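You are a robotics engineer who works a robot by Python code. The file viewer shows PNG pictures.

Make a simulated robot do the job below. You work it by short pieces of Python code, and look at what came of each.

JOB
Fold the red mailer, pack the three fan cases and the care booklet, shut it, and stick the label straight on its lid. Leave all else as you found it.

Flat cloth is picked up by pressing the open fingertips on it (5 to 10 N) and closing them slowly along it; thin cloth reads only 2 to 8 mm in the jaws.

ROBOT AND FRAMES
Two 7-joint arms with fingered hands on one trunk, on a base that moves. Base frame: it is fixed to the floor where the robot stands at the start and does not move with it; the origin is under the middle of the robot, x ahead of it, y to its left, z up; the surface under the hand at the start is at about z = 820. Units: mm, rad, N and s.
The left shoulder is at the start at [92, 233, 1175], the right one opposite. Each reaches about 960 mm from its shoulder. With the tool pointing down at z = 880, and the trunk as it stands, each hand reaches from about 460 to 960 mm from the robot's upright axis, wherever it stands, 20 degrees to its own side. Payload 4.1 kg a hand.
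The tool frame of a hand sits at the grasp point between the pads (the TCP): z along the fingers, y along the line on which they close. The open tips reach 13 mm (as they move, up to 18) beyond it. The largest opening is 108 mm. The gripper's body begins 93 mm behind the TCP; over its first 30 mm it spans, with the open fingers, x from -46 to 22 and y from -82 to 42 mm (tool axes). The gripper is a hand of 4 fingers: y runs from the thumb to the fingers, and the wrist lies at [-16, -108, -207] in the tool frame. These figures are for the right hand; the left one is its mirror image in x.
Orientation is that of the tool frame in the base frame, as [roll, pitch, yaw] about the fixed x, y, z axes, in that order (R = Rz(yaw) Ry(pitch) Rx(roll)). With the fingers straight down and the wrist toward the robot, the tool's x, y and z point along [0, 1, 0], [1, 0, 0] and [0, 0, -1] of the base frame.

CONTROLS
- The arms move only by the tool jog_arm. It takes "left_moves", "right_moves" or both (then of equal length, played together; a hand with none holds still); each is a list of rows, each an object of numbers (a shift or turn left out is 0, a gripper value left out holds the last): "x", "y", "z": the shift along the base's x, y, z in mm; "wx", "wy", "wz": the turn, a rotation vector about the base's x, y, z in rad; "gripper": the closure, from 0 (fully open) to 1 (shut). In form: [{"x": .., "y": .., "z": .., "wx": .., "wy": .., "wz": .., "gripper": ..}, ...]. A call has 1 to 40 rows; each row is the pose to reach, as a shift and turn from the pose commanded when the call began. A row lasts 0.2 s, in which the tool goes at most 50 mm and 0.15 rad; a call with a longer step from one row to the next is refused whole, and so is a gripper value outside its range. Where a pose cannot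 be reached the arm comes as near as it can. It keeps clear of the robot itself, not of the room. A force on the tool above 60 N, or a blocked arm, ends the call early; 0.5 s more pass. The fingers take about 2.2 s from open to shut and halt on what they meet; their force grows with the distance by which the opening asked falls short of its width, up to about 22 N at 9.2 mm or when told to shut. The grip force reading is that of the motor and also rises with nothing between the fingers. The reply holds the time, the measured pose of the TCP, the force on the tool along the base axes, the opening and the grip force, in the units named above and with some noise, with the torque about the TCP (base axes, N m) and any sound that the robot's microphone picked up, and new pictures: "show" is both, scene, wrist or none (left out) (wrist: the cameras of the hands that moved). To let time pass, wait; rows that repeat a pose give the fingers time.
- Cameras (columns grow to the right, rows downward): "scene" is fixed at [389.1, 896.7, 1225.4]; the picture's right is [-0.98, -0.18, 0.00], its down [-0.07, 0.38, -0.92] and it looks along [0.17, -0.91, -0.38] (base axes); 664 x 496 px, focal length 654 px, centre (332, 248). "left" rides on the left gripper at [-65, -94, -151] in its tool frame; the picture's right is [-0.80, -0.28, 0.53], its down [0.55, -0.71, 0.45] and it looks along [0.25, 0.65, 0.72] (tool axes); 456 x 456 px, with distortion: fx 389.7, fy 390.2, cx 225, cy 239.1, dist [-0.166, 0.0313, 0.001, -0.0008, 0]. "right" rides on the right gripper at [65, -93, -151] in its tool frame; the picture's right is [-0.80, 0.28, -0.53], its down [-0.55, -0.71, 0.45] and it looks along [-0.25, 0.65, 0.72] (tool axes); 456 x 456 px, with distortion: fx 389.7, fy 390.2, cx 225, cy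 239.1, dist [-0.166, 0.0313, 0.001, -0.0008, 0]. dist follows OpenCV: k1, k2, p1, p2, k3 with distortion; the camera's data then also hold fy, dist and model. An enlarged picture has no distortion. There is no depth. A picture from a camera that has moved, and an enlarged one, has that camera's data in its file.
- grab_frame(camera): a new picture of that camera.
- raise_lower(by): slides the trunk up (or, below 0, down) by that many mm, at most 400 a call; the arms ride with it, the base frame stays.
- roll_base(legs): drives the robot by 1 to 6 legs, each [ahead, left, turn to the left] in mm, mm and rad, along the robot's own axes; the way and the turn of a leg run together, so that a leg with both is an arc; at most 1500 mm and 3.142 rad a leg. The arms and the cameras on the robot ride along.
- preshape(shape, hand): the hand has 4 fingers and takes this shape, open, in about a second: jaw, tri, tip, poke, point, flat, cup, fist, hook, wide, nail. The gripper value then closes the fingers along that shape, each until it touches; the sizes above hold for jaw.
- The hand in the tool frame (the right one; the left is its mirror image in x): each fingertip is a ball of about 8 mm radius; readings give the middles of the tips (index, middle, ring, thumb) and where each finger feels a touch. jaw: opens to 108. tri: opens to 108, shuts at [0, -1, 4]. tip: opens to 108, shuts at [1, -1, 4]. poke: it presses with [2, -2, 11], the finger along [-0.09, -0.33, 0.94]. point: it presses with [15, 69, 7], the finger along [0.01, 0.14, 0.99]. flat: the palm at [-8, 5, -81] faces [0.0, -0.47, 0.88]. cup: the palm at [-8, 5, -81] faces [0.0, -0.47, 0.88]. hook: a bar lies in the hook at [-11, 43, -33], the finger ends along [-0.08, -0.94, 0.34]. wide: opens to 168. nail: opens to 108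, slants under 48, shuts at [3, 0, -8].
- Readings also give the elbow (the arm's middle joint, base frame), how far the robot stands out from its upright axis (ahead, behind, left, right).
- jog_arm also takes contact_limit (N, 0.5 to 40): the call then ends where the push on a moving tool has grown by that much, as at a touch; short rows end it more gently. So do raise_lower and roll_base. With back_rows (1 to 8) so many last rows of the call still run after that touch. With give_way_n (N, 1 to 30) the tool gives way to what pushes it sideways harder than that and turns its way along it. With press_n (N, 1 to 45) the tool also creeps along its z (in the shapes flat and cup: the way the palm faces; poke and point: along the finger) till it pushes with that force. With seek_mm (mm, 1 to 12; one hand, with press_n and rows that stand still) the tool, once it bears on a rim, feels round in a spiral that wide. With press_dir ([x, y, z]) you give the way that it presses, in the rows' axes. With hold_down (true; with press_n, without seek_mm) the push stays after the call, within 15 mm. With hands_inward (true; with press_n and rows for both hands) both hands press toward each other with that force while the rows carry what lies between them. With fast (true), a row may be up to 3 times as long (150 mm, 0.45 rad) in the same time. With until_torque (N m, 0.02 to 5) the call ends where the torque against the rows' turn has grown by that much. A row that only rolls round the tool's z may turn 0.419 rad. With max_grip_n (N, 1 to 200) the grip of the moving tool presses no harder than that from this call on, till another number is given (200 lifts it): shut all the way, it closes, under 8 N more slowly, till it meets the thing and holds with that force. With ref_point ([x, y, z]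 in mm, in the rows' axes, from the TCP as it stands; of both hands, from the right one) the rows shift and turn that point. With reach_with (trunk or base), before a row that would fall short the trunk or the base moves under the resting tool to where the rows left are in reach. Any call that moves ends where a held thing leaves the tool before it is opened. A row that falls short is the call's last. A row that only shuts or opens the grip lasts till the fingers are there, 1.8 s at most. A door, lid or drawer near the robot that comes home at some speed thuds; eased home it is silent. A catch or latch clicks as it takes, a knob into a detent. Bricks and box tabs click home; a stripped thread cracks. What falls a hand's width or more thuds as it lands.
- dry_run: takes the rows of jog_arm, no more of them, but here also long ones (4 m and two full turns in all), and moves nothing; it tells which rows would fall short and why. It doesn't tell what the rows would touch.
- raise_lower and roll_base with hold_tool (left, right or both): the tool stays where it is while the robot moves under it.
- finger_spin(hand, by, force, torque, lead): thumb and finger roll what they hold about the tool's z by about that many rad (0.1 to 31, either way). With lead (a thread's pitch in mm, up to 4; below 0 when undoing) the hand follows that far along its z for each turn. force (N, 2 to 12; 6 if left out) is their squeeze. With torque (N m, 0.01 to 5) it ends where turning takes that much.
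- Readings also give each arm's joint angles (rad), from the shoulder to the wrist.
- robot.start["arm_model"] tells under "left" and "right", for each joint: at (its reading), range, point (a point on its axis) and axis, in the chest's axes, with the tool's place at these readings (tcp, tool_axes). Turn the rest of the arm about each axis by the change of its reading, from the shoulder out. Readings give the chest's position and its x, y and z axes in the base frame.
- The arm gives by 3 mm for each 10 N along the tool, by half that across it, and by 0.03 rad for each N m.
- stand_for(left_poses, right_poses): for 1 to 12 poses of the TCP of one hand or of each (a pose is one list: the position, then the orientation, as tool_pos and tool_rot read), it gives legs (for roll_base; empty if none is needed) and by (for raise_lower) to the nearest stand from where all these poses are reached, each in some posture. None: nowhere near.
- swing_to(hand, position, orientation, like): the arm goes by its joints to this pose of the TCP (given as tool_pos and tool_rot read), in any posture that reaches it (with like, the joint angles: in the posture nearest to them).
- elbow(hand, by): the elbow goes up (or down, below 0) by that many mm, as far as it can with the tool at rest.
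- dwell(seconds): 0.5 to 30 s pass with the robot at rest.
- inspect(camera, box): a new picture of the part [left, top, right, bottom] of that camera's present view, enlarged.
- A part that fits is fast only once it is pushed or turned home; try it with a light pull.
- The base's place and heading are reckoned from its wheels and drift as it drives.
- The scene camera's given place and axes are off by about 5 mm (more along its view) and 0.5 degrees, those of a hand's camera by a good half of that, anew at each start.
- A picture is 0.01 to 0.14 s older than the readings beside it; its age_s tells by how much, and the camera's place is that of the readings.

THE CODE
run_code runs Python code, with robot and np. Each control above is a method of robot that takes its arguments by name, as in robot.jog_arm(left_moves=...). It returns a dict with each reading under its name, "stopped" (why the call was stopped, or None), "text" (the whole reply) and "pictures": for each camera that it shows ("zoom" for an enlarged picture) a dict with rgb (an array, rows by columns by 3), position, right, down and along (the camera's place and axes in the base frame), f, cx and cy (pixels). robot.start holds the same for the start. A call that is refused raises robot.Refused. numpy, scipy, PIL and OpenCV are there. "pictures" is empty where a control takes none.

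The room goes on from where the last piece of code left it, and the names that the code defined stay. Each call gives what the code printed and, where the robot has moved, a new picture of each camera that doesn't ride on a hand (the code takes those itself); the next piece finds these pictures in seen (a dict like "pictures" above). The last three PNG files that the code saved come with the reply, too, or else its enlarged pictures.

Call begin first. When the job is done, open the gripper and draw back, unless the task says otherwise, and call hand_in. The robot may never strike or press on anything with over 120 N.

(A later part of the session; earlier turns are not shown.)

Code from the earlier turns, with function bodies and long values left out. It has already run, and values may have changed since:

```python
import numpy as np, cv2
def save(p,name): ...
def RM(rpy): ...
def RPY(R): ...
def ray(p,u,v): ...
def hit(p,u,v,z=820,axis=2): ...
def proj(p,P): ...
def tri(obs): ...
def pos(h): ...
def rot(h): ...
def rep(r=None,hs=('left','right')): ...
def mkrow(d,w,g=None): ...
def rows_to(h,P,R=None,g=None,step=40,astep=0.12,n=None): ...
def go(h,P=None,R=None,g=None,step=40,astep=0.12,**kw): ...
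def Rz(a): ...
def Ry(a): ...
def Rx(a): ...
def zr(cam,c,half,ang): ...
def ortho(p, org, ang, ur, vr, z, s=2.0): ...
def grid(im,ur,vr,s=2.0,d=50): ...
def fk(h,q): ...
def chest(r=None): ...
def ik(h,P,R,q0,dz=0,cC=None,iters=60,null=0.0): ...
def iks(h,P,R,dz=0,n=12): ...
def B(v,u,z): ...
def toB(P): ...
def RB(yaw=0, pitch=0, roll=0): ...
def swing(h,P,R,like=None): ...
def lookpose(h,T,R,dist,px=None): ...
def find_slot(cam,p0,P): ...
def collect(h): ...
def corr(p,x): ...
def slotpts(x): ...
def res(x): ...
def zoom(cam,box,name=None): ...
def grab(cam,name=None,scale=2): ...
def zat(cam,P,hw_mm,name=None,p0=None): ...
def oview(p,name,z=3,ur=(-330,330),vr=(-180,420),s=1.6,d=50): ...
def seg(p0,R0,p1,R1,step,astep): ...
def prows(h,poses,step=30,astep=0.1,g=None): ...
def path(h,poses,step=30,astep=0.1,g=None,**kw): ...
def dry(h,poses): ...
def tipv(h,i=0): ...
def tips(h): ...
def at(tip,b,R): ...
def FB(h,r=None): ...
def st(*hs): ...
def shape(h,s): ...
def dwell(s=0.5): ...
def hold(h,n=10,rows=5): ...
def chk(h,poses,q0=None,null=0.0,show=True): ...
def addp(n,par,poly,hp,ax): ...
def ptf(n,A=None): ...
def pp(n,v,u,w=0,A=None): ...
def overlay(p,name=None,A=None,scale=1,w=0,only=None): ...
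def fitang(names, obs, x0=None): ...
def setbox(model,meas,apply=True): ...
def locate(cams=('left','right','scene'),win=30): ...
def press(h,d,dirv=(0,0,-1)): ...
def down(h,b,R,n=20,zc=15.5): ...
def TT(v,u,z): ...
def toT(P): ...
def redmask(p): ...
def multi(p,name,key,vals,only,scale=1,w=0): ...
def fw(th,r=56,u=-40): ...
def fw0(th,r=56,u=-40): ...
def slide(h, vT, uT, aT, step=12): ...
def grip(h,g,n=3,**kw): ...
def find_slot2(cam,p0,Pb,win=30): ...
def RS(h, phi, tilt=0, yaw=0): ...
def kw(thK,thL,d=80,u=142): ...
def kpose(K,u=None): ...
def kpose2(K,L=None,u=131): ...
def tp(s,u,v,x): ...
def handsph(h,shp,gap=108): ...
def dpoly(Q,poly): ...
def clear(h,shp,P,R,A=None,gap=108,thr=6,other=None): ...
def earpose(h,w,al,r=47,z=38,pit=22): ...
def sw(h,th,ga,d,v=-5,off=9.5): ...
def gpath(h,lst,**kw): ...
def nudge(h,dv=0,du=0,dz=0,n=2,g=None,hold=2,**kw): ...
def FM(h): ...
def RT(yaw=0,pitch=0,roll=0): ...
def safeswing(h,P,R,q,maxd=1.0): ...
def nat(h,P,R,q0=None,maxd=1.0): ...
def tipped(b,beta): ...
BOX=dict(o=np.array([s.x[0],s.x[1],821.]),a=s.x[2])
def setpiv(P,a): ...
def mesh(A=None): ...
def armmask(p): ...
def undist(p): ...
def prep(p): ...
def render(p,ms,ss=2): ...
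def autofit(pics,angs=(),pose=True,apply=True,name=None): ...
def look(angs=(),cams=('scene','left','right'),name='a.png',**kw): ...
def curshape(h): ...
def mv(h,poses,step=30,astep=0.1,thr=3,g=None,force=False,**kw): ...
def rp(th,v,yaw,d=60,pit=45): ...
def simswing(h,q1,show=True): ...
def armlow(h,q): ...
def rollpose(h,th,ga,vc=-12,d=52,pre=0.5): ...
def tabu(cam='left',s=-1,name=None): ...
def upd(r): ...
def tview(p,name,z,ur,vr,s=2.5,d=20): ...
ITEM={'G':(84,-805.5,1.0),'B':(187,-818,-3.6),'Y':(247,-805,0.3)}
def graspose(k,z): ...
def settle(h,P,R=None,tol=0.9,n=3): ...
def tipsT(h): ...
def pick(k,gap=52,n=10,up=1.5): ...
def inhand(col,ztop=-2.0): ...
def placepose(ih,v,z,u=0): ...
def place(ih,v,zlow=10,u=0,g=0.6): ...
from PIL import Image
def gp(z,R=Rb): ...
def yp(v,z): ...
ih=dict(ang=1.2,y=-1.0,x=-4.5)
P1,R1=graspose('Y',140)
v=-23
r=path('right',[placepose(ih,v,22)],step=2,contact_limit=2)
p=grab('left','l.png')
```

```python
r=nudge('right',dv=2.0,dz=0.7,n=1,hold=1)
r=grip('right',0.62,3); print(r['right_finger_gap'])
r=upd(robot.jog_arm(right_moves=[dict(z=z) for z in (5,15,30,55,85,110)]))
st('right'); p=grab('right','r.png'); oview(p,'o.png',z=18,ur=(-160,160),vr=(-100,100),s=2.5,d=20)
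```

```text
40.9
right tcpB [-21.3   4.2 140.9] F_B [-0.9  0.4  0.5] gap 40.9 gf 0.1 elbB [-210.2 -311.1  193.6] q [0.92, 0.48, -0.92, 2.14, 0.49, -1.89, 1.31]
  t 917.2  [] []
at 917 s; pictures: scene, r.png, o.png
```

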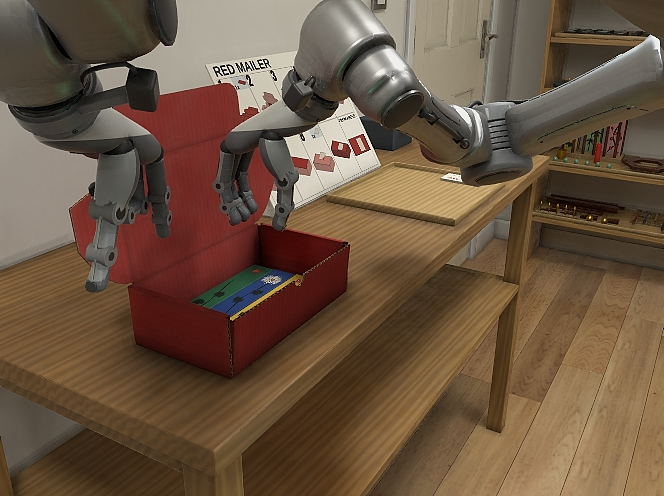

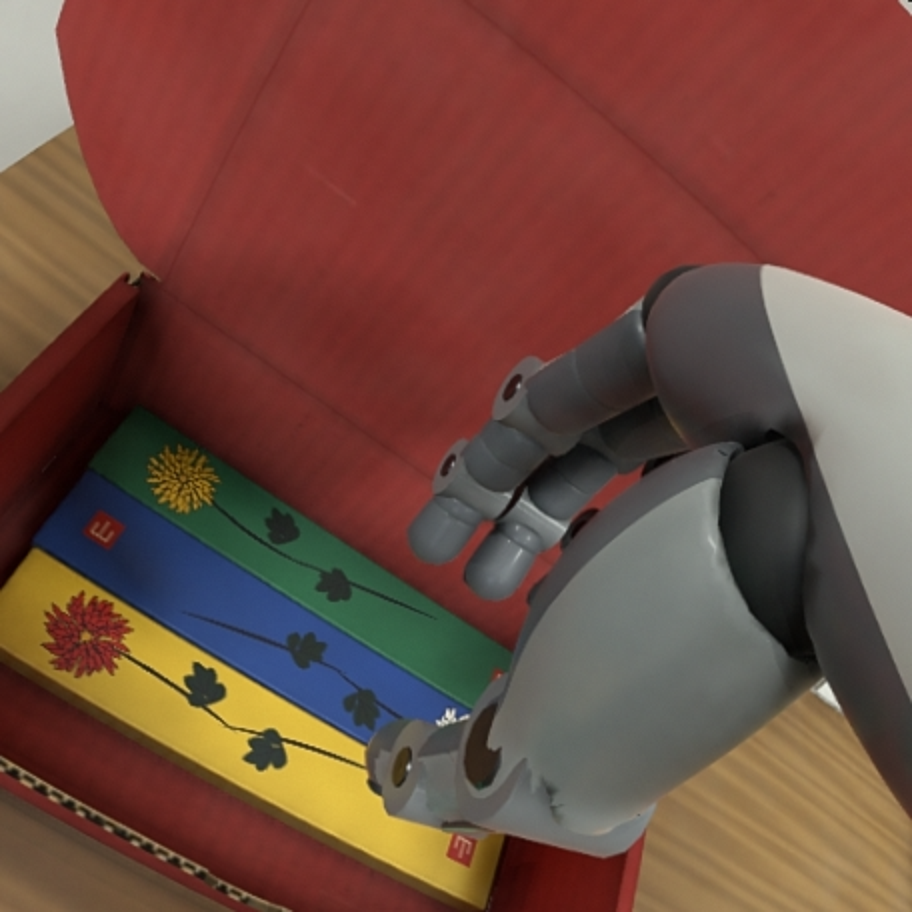

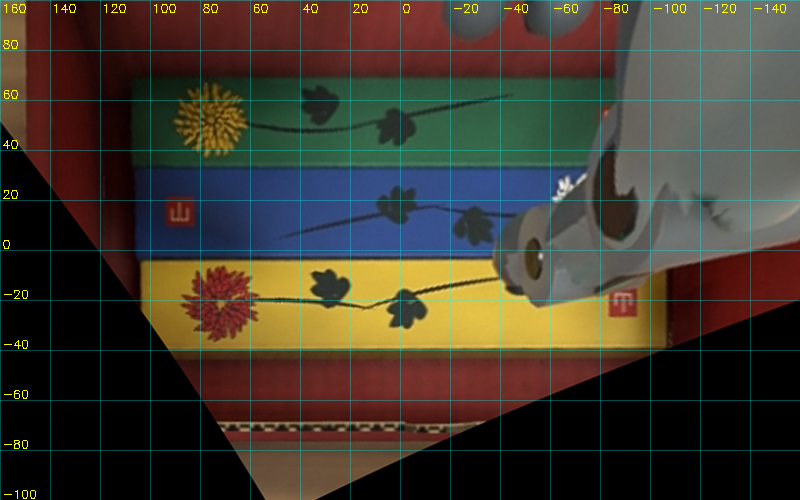

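```python
R1=RT(0,0)
ps=[(B(-30,-120,150),rot('right')),(TT(90,-600,150),R1),(TT(110,-990,110),R1)]
print(dry('right',ps)); chk('right',ps)
r=path('right',ps,step=35); st('right'); grip('right',0.0,3)
p=grab('right','r.png'); tview(p,'t.png',12,(-1020,-860),(10,190),s=4,d=10)
```

```text
every row is in reach
right fingertips at the last pose, as now bent (base frame): [[383.0, -529.0, 927.0], [377.0, -546.0, 927.0], [372.0, -564.0, 930.0], [326.0, -520.0, 928.0]]
  [0.77, 0.76, -0.74, 2.3, 0.6, -1.79, 1.18] err 0.0 m 0.22 elb [-265.2 -412.8  199.2] wr [-138.1 -138.   356.9]
  [0.31, 1.27, -0.29, 2.23, 0.9, -1.31, 0.83] err 0.0 m 0.28 elb [-439.1 -554.7  273.6] wr [-153.8 -383.9  356.9]
  [0.55, 1.32, -0.3, 0.9, 1.58, -1.06, -0.49] err 0.0 m 0.87 elb [-398.  -552.5  319.8] wr [-134.8 -773.9  316.9]
right tcpB [ -22.8 -759.6  110.3] F_B [ 0.1  0.6 -0.8] gap 40.9 gf 0.0 elbB [-397.1 -551.8  304.1] q [0.53, 1.28, -0.15, 0.92, 1.46, -1.13, -0.48]
  t 923.2  [] []
at 925 s; pictures: scene, r.png, t.png
```

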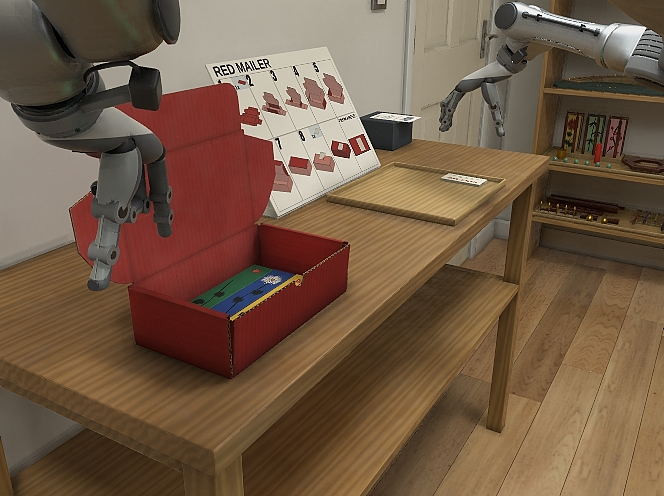

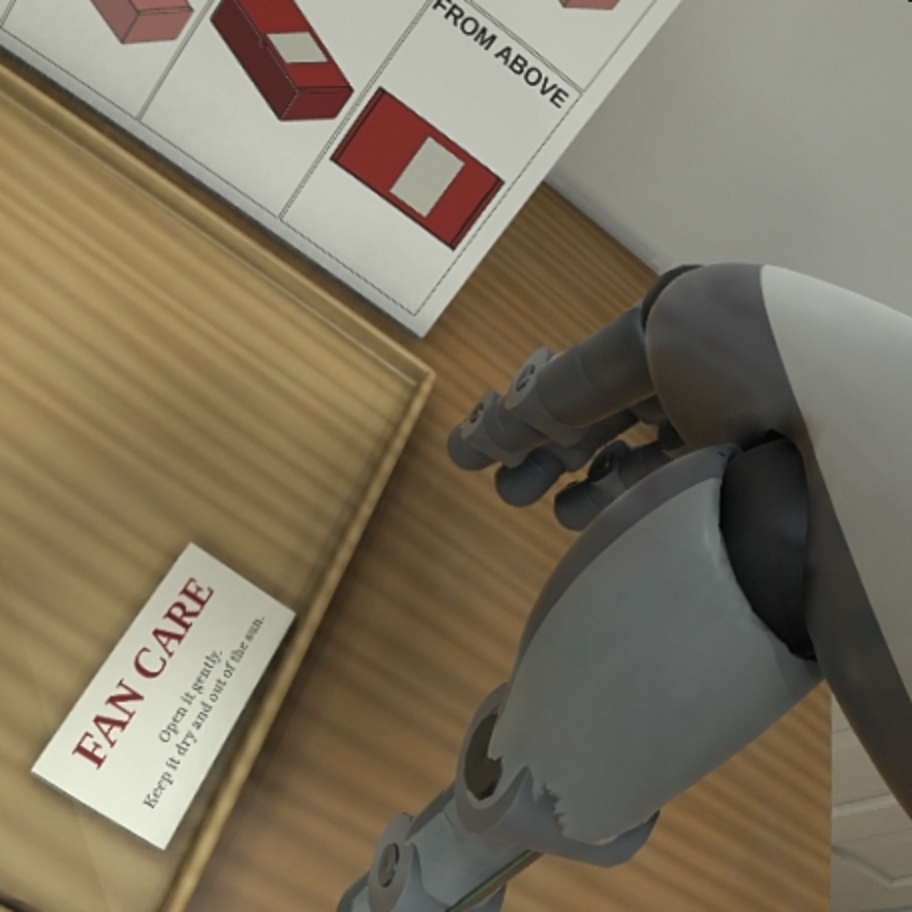

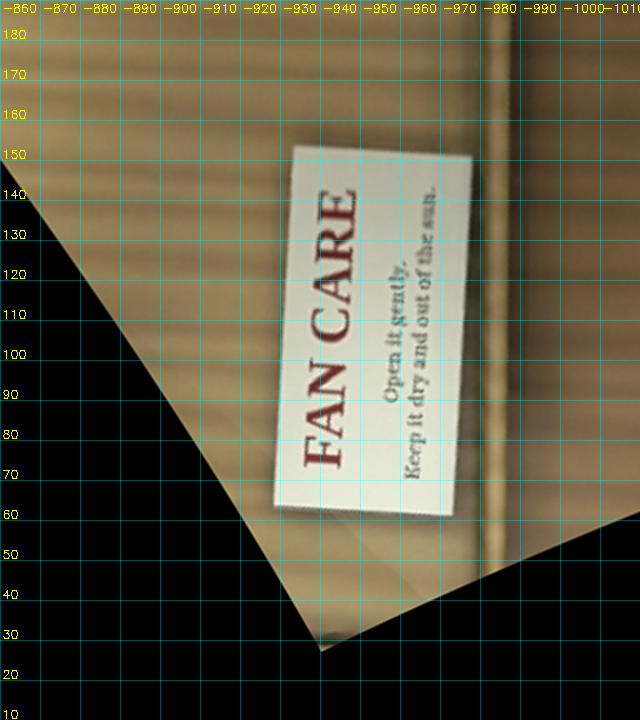

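```python
z=robot.inspect(camera='right',box=[150,25,270,145]); pz=z['pictures']['zoom']; Image.fromarray(pz['rgb']).resize((912,912),Image.BICUBIC).save('z1.png'); print(pz['rgb'].shape)
z2=robot.inspect(camera='right',box=[90,0,190,75]); Image.fromarray(z2['pictures']['zoom']['rgb']).save('z2.png')
z3=robot.inspect(camera='scene',box=[425,160,505,200]); Image.fromarray(z3['pictures']['zoom']['rgb']).save('z3.png')
```

```text
(456, 456, 3)
at 925 s; pictures: z1.png, z2.png, z3.png
```

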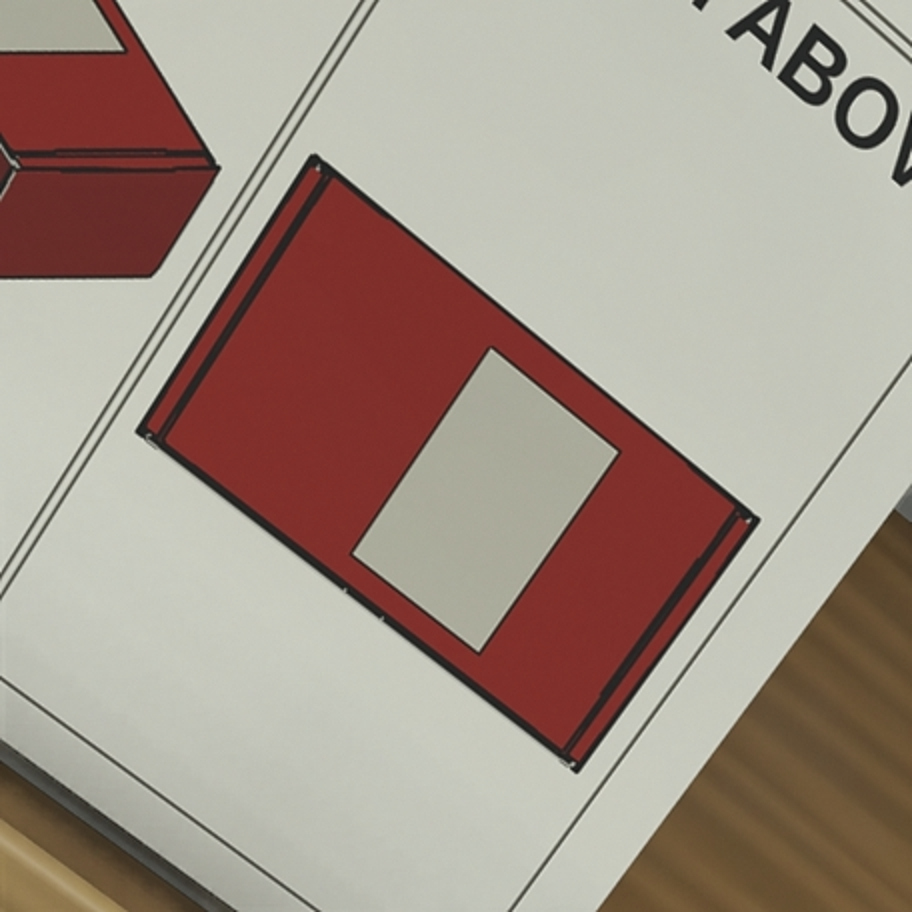

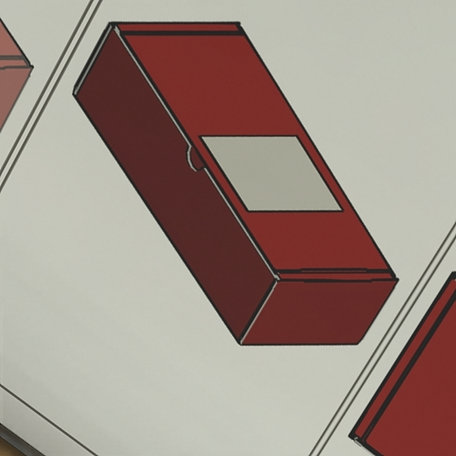

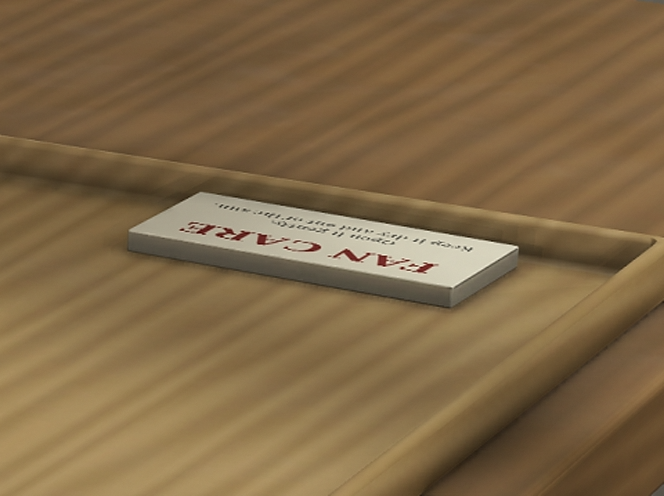

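```python
src=np.float32([[314,157],[758,520],[577,771],[139,433]]); dst=np.float32([[73.2,130],[73.2,-130],[-73.2,-130],[-73.2,130]])
Hm=cv2.getPerspectiveTransform(src,dst)
L=cv2.perspectiveTransform(np.float32([[[491,347],[620,452],[479,654],[352,554],[345,590],[382,619]]]),Hm)[0]; print(L.round(1), L[:4].mean(0))
# booklet thickness from the scene zoom
ps_=z3['pictures']['zoom']
```

```text
[[ 57.5  18.1]
 [ 57.4 -58.2]
 [-57.4 -58.2]
 [-56.9  18.1]
 [-72.5  11.4]
 [-72.6 -10.7]] [  0.1 -20.1]
at 925 s; pictures: none, as the robot has not moved
```

```python
r=shape('right','nail'); print(r['right_fingertips'],r['right_finger_gap'])
BK=(107.5,-953.2,-3.0)
Rk=RT(BK[2],0)
tm=(tipv('right',0)+tipv('right',3))/2; print(tm, tipv('right',0)-tipv('right',3))
def bp(v,u,z,R,tm_=None): return (TT(v,u,z)-R@(tm if tm_ is None else tm_),R)
ps=[bp(107.5,-951,45,Rk),bp(107.5,-951,13,Rk),bp(130,-800,13,RT(45,0)),bp(130,-800,50,RT(45,0)),bp(130,-800,50,RT(-45,0)),bp(130,-800,10,RT(-45,0))]
chk('right',ps); print(dry('right',ps))
```

```text
[[-0.2, 60.9, 2.9], [-9.6, -3.5, -48.9], [-27.8, -7.7, -54.6], [-6.9, -61.6, 2.4]] 99.6
[-3.6 -0.4  2.6] [  6.7 122.5   0.5]
  [0.32, 1.24, -0.16, 1.17, 1.37, -0.96, -0.23] err 0.0 m 1.05 elb [-435.7 -555.1  266.3] wr [-137.3 -725.7  254.6]
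  [0.32, 1.2, -0.18, 1.13, 1.36, -0.92, -0.27] err 0.0 m 1.08 elb [-430.8 -548.5  250.7] wr [-137.3 -725.6  222.6]
  [0.44, 1.14, -0.23, 1.23, 1.67, -1.24, -0.95] err 0.0 m 0.77 elb [-395.7 -534.2  244.3] wr [ -73.6 -653.   222.6]
  [0.45, 1.18, -0.21, 1.27, 1.69, -1.28, -0.9] err 0.0 m 0.73 elb [-399.  -541.6  261.2] wr [ -73.6 -653.   259.6]
  [0.3, 1.1, -0.3, 1.71, 0.55, -1.37, 1.16] err 0.0 m 0.63 elb [-427.6 -531.   211.6] wr [ -91.2 -500.5  259.6]
  [0.28, 1.05, -0.33, 1.66, 0.49, -1.3, 1.17] err 0.0 m 0.7 elb [-430.4 -522.4  193.6] wr [ -91.2 -500.5  219.6]
every row is in reach
right fingertips at the last pose, as now bent (base frame): [[464.0, -407.0, 831.0], [427.0, -352.0, 885.0], [410.0, -356.0, 892.0], [406.0, -300.0, 832.0]]
at 926 s; pictures: scene
```

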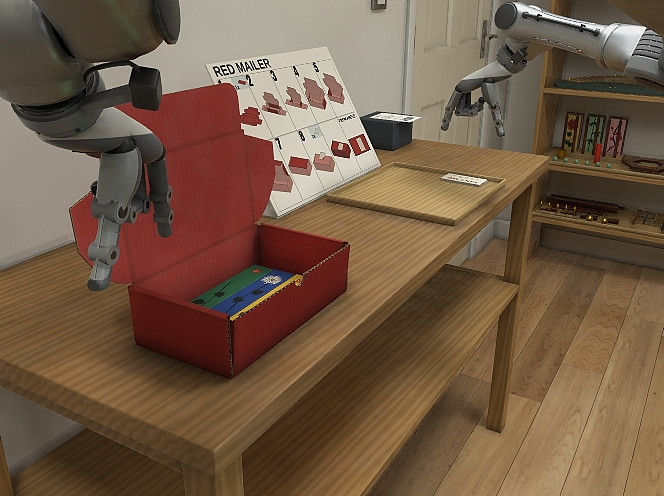

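```python
r=path('right',[bp(107.5,-952,36,Rk)],step=15); print(settle('right',*bp(107.5,-952,36,Rk)))
p=grab('right','r0.png'); tview(p,'t.png',12,(-1020,-860),(10,190),s=4,d=10)
r=path('right',[bp(107.5,-952,6,Rk)],step=2,contact_limit=2.5); st('right'); print(tipsT('right').tolist())
p=grab('right','r.png')
```

```text
[-0.2  1.  -0.5]
right tcpB [ -29.8 -716.3   13.4] F_B [-0.1 -1.1  1.8] gap 98.1 gf 0.0 elbB [-436.  -548.3  245.3] q [0.3, 1.19, -0.15, 1.15, 1.33, -0.93, -0.25]
  t 937.8 stopped in row 16 (right hand): the force on the tool changed by as much as was asked; the commanded pose now lies on the row's line, as far along as the tool got ["stopped in row 16 (right hand): the force on the tool changed by as much as was asked; the commanded pose now lies on the row's line, as far along as the tool got"] ['right_touch: [[-0.8, 61.9, 7.9], -, -, [-6.4, -61.3, 9.8]]']
[[168.2, -951.8, 10.0], [102.4, -957.7, 64.2], [97.6, -974.8, 74.0], [44.7, -951.6, 11.2]]
at 938 s; pictures: scene, r0.png, t.png, r.png
```

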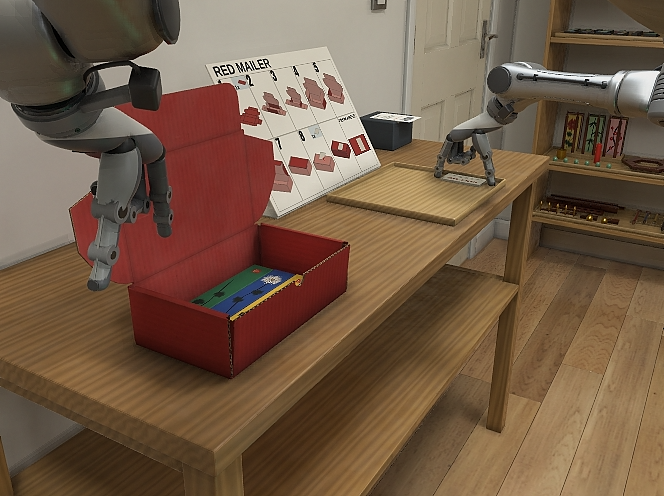

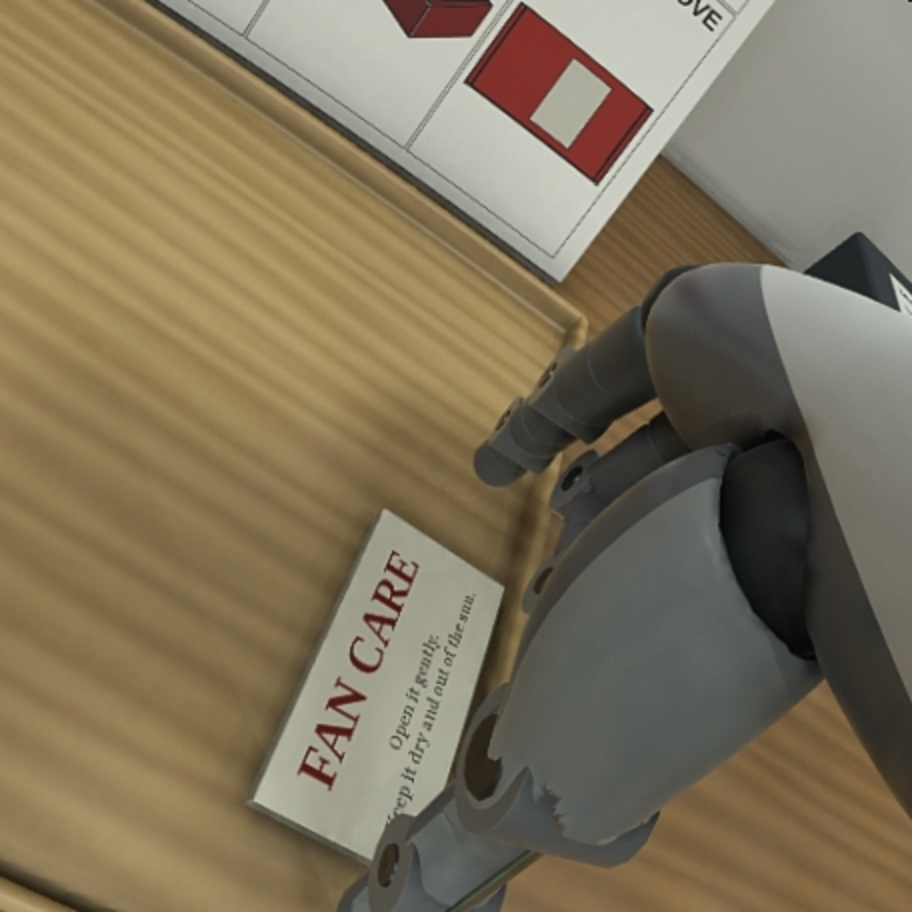

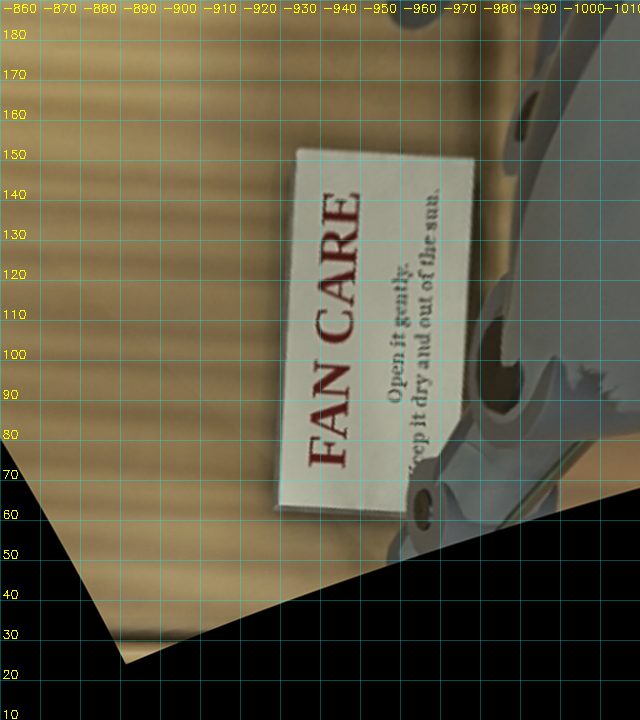

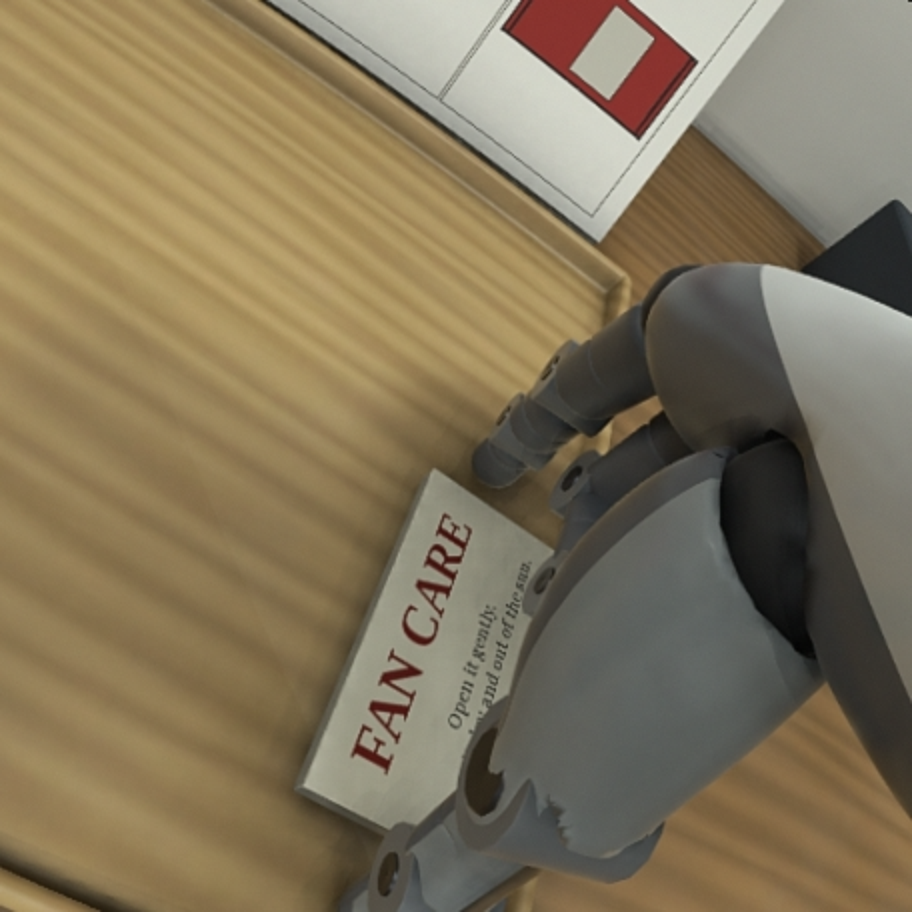

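```python
upd(robot.jog_arm(right_moves=[dict(z=1.2)]*2))
r=grip('right',0.3,4,max_grip_n=4); st('right'); print(tipsT('right').tolist())
tm=(tipv('right',0)+tipv('right',3))/2; z0=toT(pos('right')+rot('right')@tm)[2]; print(z0,tm)
r=path('right',[bp(110,-900,z0+0.5,Rk)],step=6,contact_limit=3); st('right')
p=grab('right','r.png')
```

```text
right tcpB [ -28.6 -716.    15.2] F_B [-0.  -0.8  4. ] gap 88.7 gf 4.0 elbB [-436.8 -550.8  248.4] q [0.3, 1.19, -0.15, 1.15, 1.33, -0.93, -0.25]
  t 942.7  [] ['right_touch: [[2.7, 52.8, 7.7], -, -, [-4.7, -46.2, 6.5]]']
[[160.8, -951.4, 10.5], [103.0, -956.7, 74.7], [99.6, -974.5, 82.5], [58.8, -951.4, 12.3]]
11.405174795183484 [-3.2  2.2  3.8]
right tcpB [ -29.5 -664.7   16.4] F_B [-0.4 -1.3  1.7] gap 89.0 gf 3.5 elbB [-461.1 -554.3  242.8] q [0.2, 1.2, -0.14, 1.38, 1.22, -0.91, -0.04]
  t 945.2  [] ['right_touch: [[0.9, 49.6, 5.6], -, -, [-6.4, -42.6, 6.1]]']
at 945 s; pictures: scene, r.png
```

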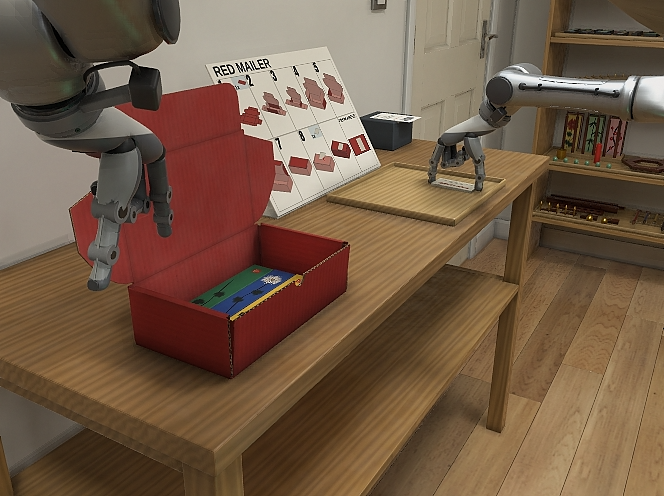

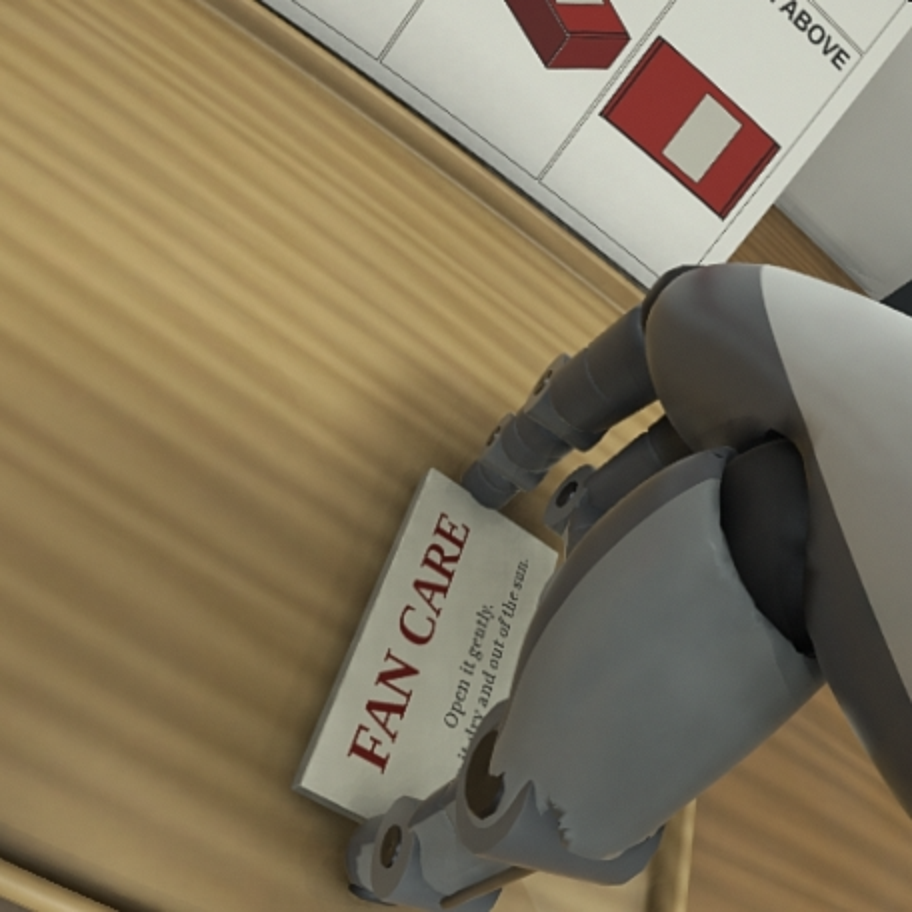

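```python
r=path('right',[bp(135,-820,z0+1.0,RT(45,0))],step=6,astep=0.06,contact_limit=3); st('right')
r=grip('right',0.0,3)
r=upd(robot.jog_arm(right_moves=[dict(z=z) for z in (5,15,30,45)]))
r=path('right',[bp(135,-835,62,RT(-45,0))],step=20,astep=0.12)
r=grip('right',0.45,3); print(r['right_finger_gap'],r['right_fingertips'])
p=grab('right','r.png'); tview(p,'t.png',11.5,(-900,-740),(60,210),s=4,d=10)
```

```text
right tcpB [ -18.1 -628.8   16.3] F_B [-0.   0.6  3. ] gap 89.0 gf 3.9 elbB [-437.7 -545.6  242.1] q [0.3, 1.18, -0.14, 1.29, 1.49, -1.04, -0.53]
  t 947.6 stopped in row 8 (right hand): the force on the tool changed by as much as was asked; the commanded pose now lies on the row's line, as far along as the tool got ["stopped in row 8 (right hand): the force on the tool changed by as much as was asked; the commanded pose now lies on the row's line, as far along as the tool got"] ['right_touch: [[1.4, 47.9, 6.1], -, -, [-5.4, -45.0, 6.2]]']
61.3 [[-0.2, 33.4, -1.3], [-9.2, -4.3, -58.0], [-26.4, -6.9, -66.3], [-3.1, -33.6, -2.4]]
at 956 s; pictures: scene, r.png, t.png
```

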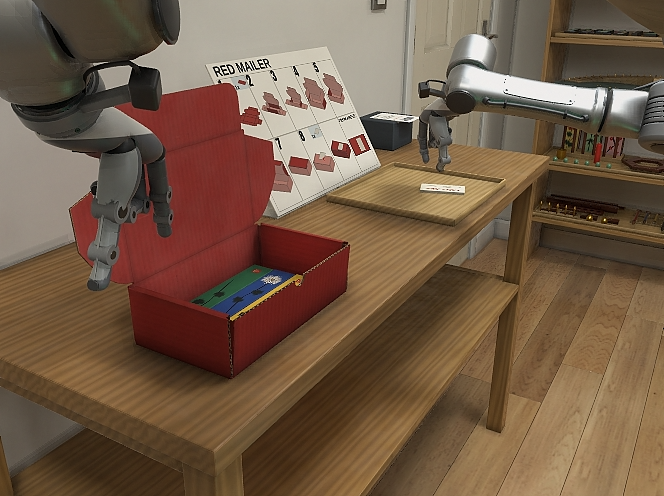

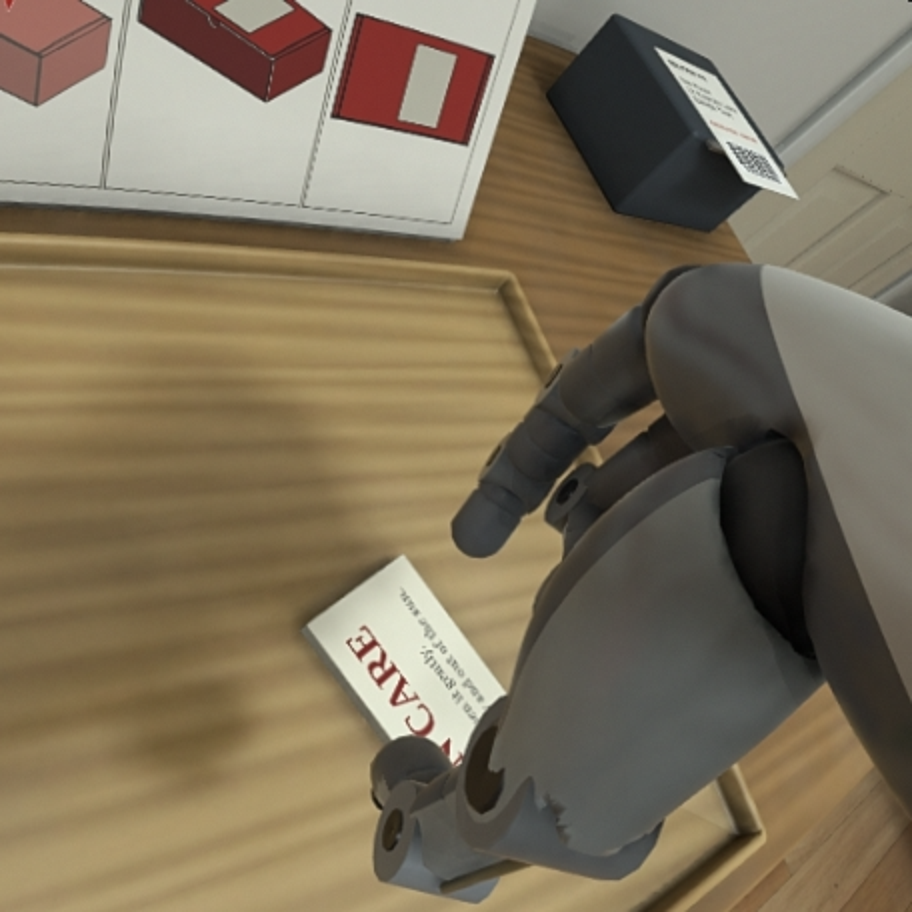

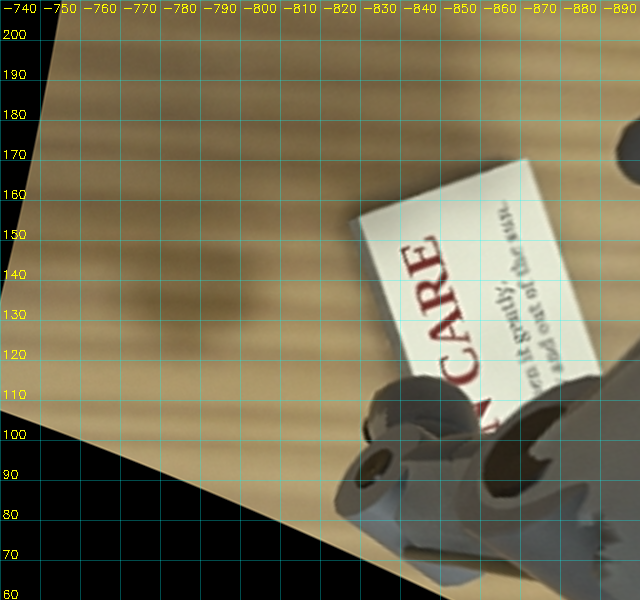

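```python
pLab1=p
Rn=RT(19-90,0)
tm=(tipv('right',0)+tipv('right',3))/2; print(tm)
ps=[bp(120.2,-865.2,50,Rn),bp(120.2,-865.2,10,Rn)]
chk('right',ps); print(dry('right',ps))
print([ (j['range']) for j in robot.start['arm_model']['right']['joints']] if 'joints' in robot.start['arm_model']['right'] else robot.start['arm_model']['right'].keys())
for g_ in (0.5,0.55,0.6,0.65):
    r=grip('right',g_,2); print(g_,r['right_finger_gap'],r['right_fingertips'][0],r['right_fingertips'][3])
r=grip('right',0.45,2)
```

```text
[-1.7 -0.1 -1.9]
  [0.37, 1.01, -0.24, 1.5, 0.42, -1.56, 1.37] err 0.0 m 0.44 elb [-399. -511.  195.] wr [ -64.8 -535.6  255.1]
  [0.35, 0.97, -0.27, 1.44, 0.38, -1.49, 1.39] err 0.0 m 0.52 elb [-401.6 -502.7  179.8] wr [ -64.8 -535.6  215.1]
every row is in reach
right fingertips at the last pose, as now bent (base frame): [[404.0, -447.0, 829.0], [396.0, -410.0, 886.0], [378.0, -406.0, 894.0], [402.0, -380.0, 831.0]]
dict_keys(['at', 'range', 'point', 'axis', 'slides', 'tcp', 'tool_axes'])
0.5 54.3 [-0.2, 33.4, -4.6] [-2.7, -35.3, -5.0]
0.55 49.0 [0.4, 31.0, -6.8] [-2.8, -31.4, -7.7]
0.6 43.6 [0.9, 28.6, -7.6] [-0.6, -30.3, -9.3]
0.65 37.7 [1.2, 26.1, -7.9] [-1.3, -27.2, -8.4]
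at 961 s; pictures: scene
```

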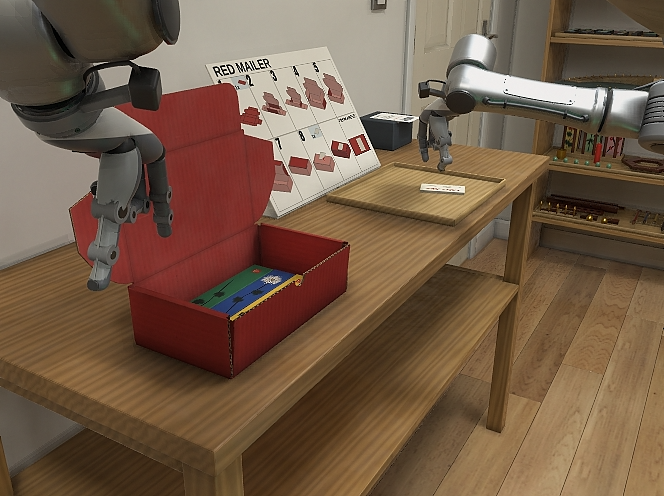

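```python
r=grip('right',0.5,2); tm=(tipv('right',0)+tipv('right',3))/2; print(tm,r['right_finger_gap'])
r=path('right',[bp(120.2,-865.2,50,Rn),bp(120.2,-865.2,26,Rn)],step=12,astep=0.1); print(settle('right',*bp(120.2,-865.2,26,Rn))); print(tipsT('right').tolist())
p=grab('right','r.png'); tview(p,'t.png',11.5,(-940,-800),(50,190),s=5,d=10); pLab2=p
```

```text
[-0.5 -0.1 -4.4] 56.0
[ 0.3 -1.3  0.7]
[[130.6, -896.7, 25.1], [110.8, -863.1, 72.2], [92.4, -865.7, 81.2], [106.0, -831.6, 26.6]]
at 965 s; pictures: scene, r.png, t.png
```

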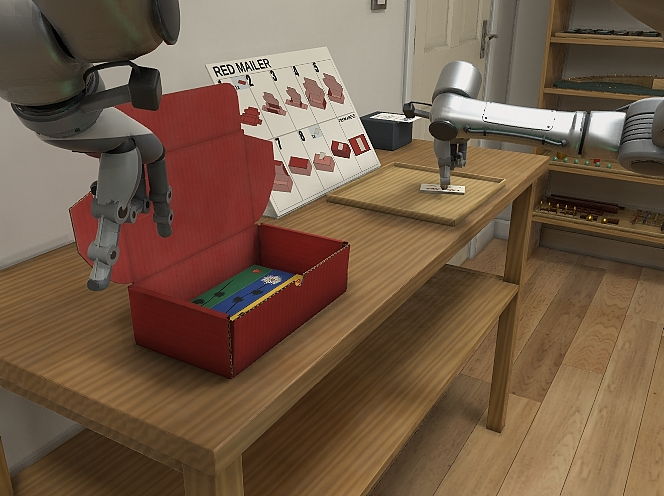

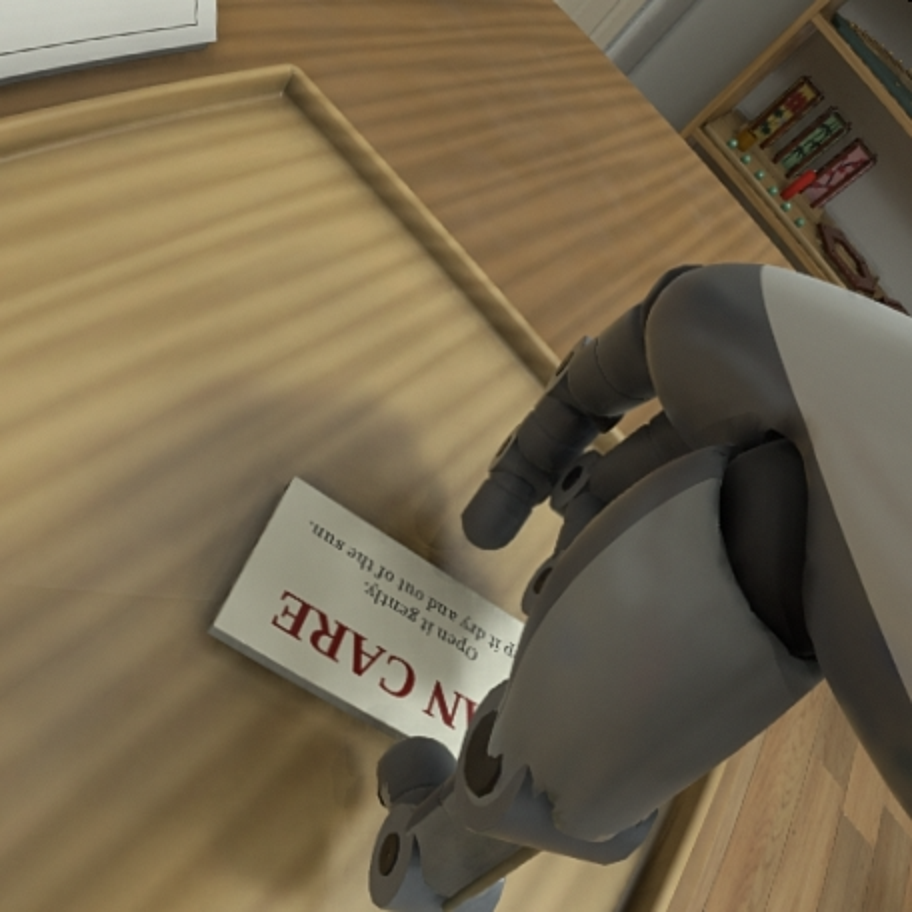

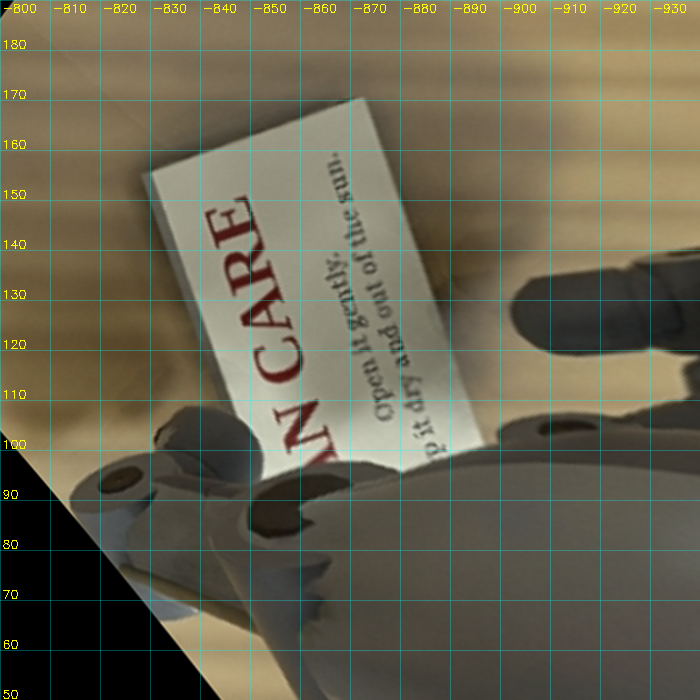

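```python
print(settle('right',*bp(121.3,-866.3,22,Rn)))
r=path('right',[bp(121.3,-866.3,6,Rn)],step=2,contact_limit=2.5); st('right'); print(tipsT('right').tolist())
assert tipsT('right')[0][2]<14.5
r=upd(robot.jog_arm(right_moves=[dict(gripper=0.5)]*2,press_n=3))
r=upd(robot.jog_arm(right_moves=[dict(gripper=1.0)]*4,press_n=3,max_grip_n=5)); st('right'); print(tipsT('right').tolist())
p=grab('right','r0.png')
r=upd(robot.jog_arm(right_moves=[dict(z=z) for z in (4,10,16,16,16,16,16,16)])); st('right'); print(tipsT('right').tolist())
p=grab('right','r.png')
z3=robot.inspect(camera='scene',box=[405,155,485,205]); Image.fromarray(z3['pictures']['zoom']['rgb']).save('z3.png')
```

```text
[-0.2 -0.5  0.1]
right tcpB [ -13.4 -634.5    8.3] F_B [ 0.8 -0.1  1.6] gap 54.2 gf 0.0 elbB [-402.3 -506.4  180.6] q [0.35, 0.97, -0.27, 1.45, 0.37, -1.49, 1.4]
  t 968.5 stopped in row 7 (right hand): the force on the tool changed by as much as was asked; the commanded pose now lies on the row's line, as far along as the tool got ["stopped in row 7 (right hand): the force on the tool changed by as much as was asked; the commanded pose now lies on the row's line, as far along as the tool got"] ['right_touch: [[2.9, 34.3, 3.9], -, -, [2.0, -33.9, 3.9]]']
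[[133.4, -899.0, 12.7], [113.6, -865.2, 59.6], [95.2, -867.9, 68.6], [108.7, -834.4, 13.5]]
right tcpB [ -14.1 -635.4    7.4] F_B [-0.2 -0.2  1.4] gap 39.3 gf 5.1 elbB [-406.2 -504.6  183.6] q [0.35, 0.97, -0.27, 1.45, 0.37, -1.49, 1.4]
  t 970.5  [] ['right_touch: [[-0.8, 20.1, -2.2], -, -, [-4.9, -25.0, -1.7]]']
[[131.1, -889.9, 15.6], [112.4, -866.9, 60.5], [93.9, -867.6, 69.1], [111.8, -839.5, 16.2]]
right tcpB [ -14.5 -634.5   21.9] F_B [0.1 0.4 0.2] gap 35.6 gf 4.7 elbB [-402.9 -508.2  187.4] q [0.35, 0.98, -0.26, 1.48, 0.38, -1.52, 1.39]
  t 972.2  [] ['right_touch: [[-4.3, 20.2, 0.3], -, -, [-6.6, -24.9, -0.7]]']
[[130.8, -888.9, 29.2], [112.4, -866.4, 82.5], [94.4, -869.8, 91.2], [111.7, -839.2, 31.1]]
at 972 s; pictures: scene, r0.png, r.png, z3.png
```

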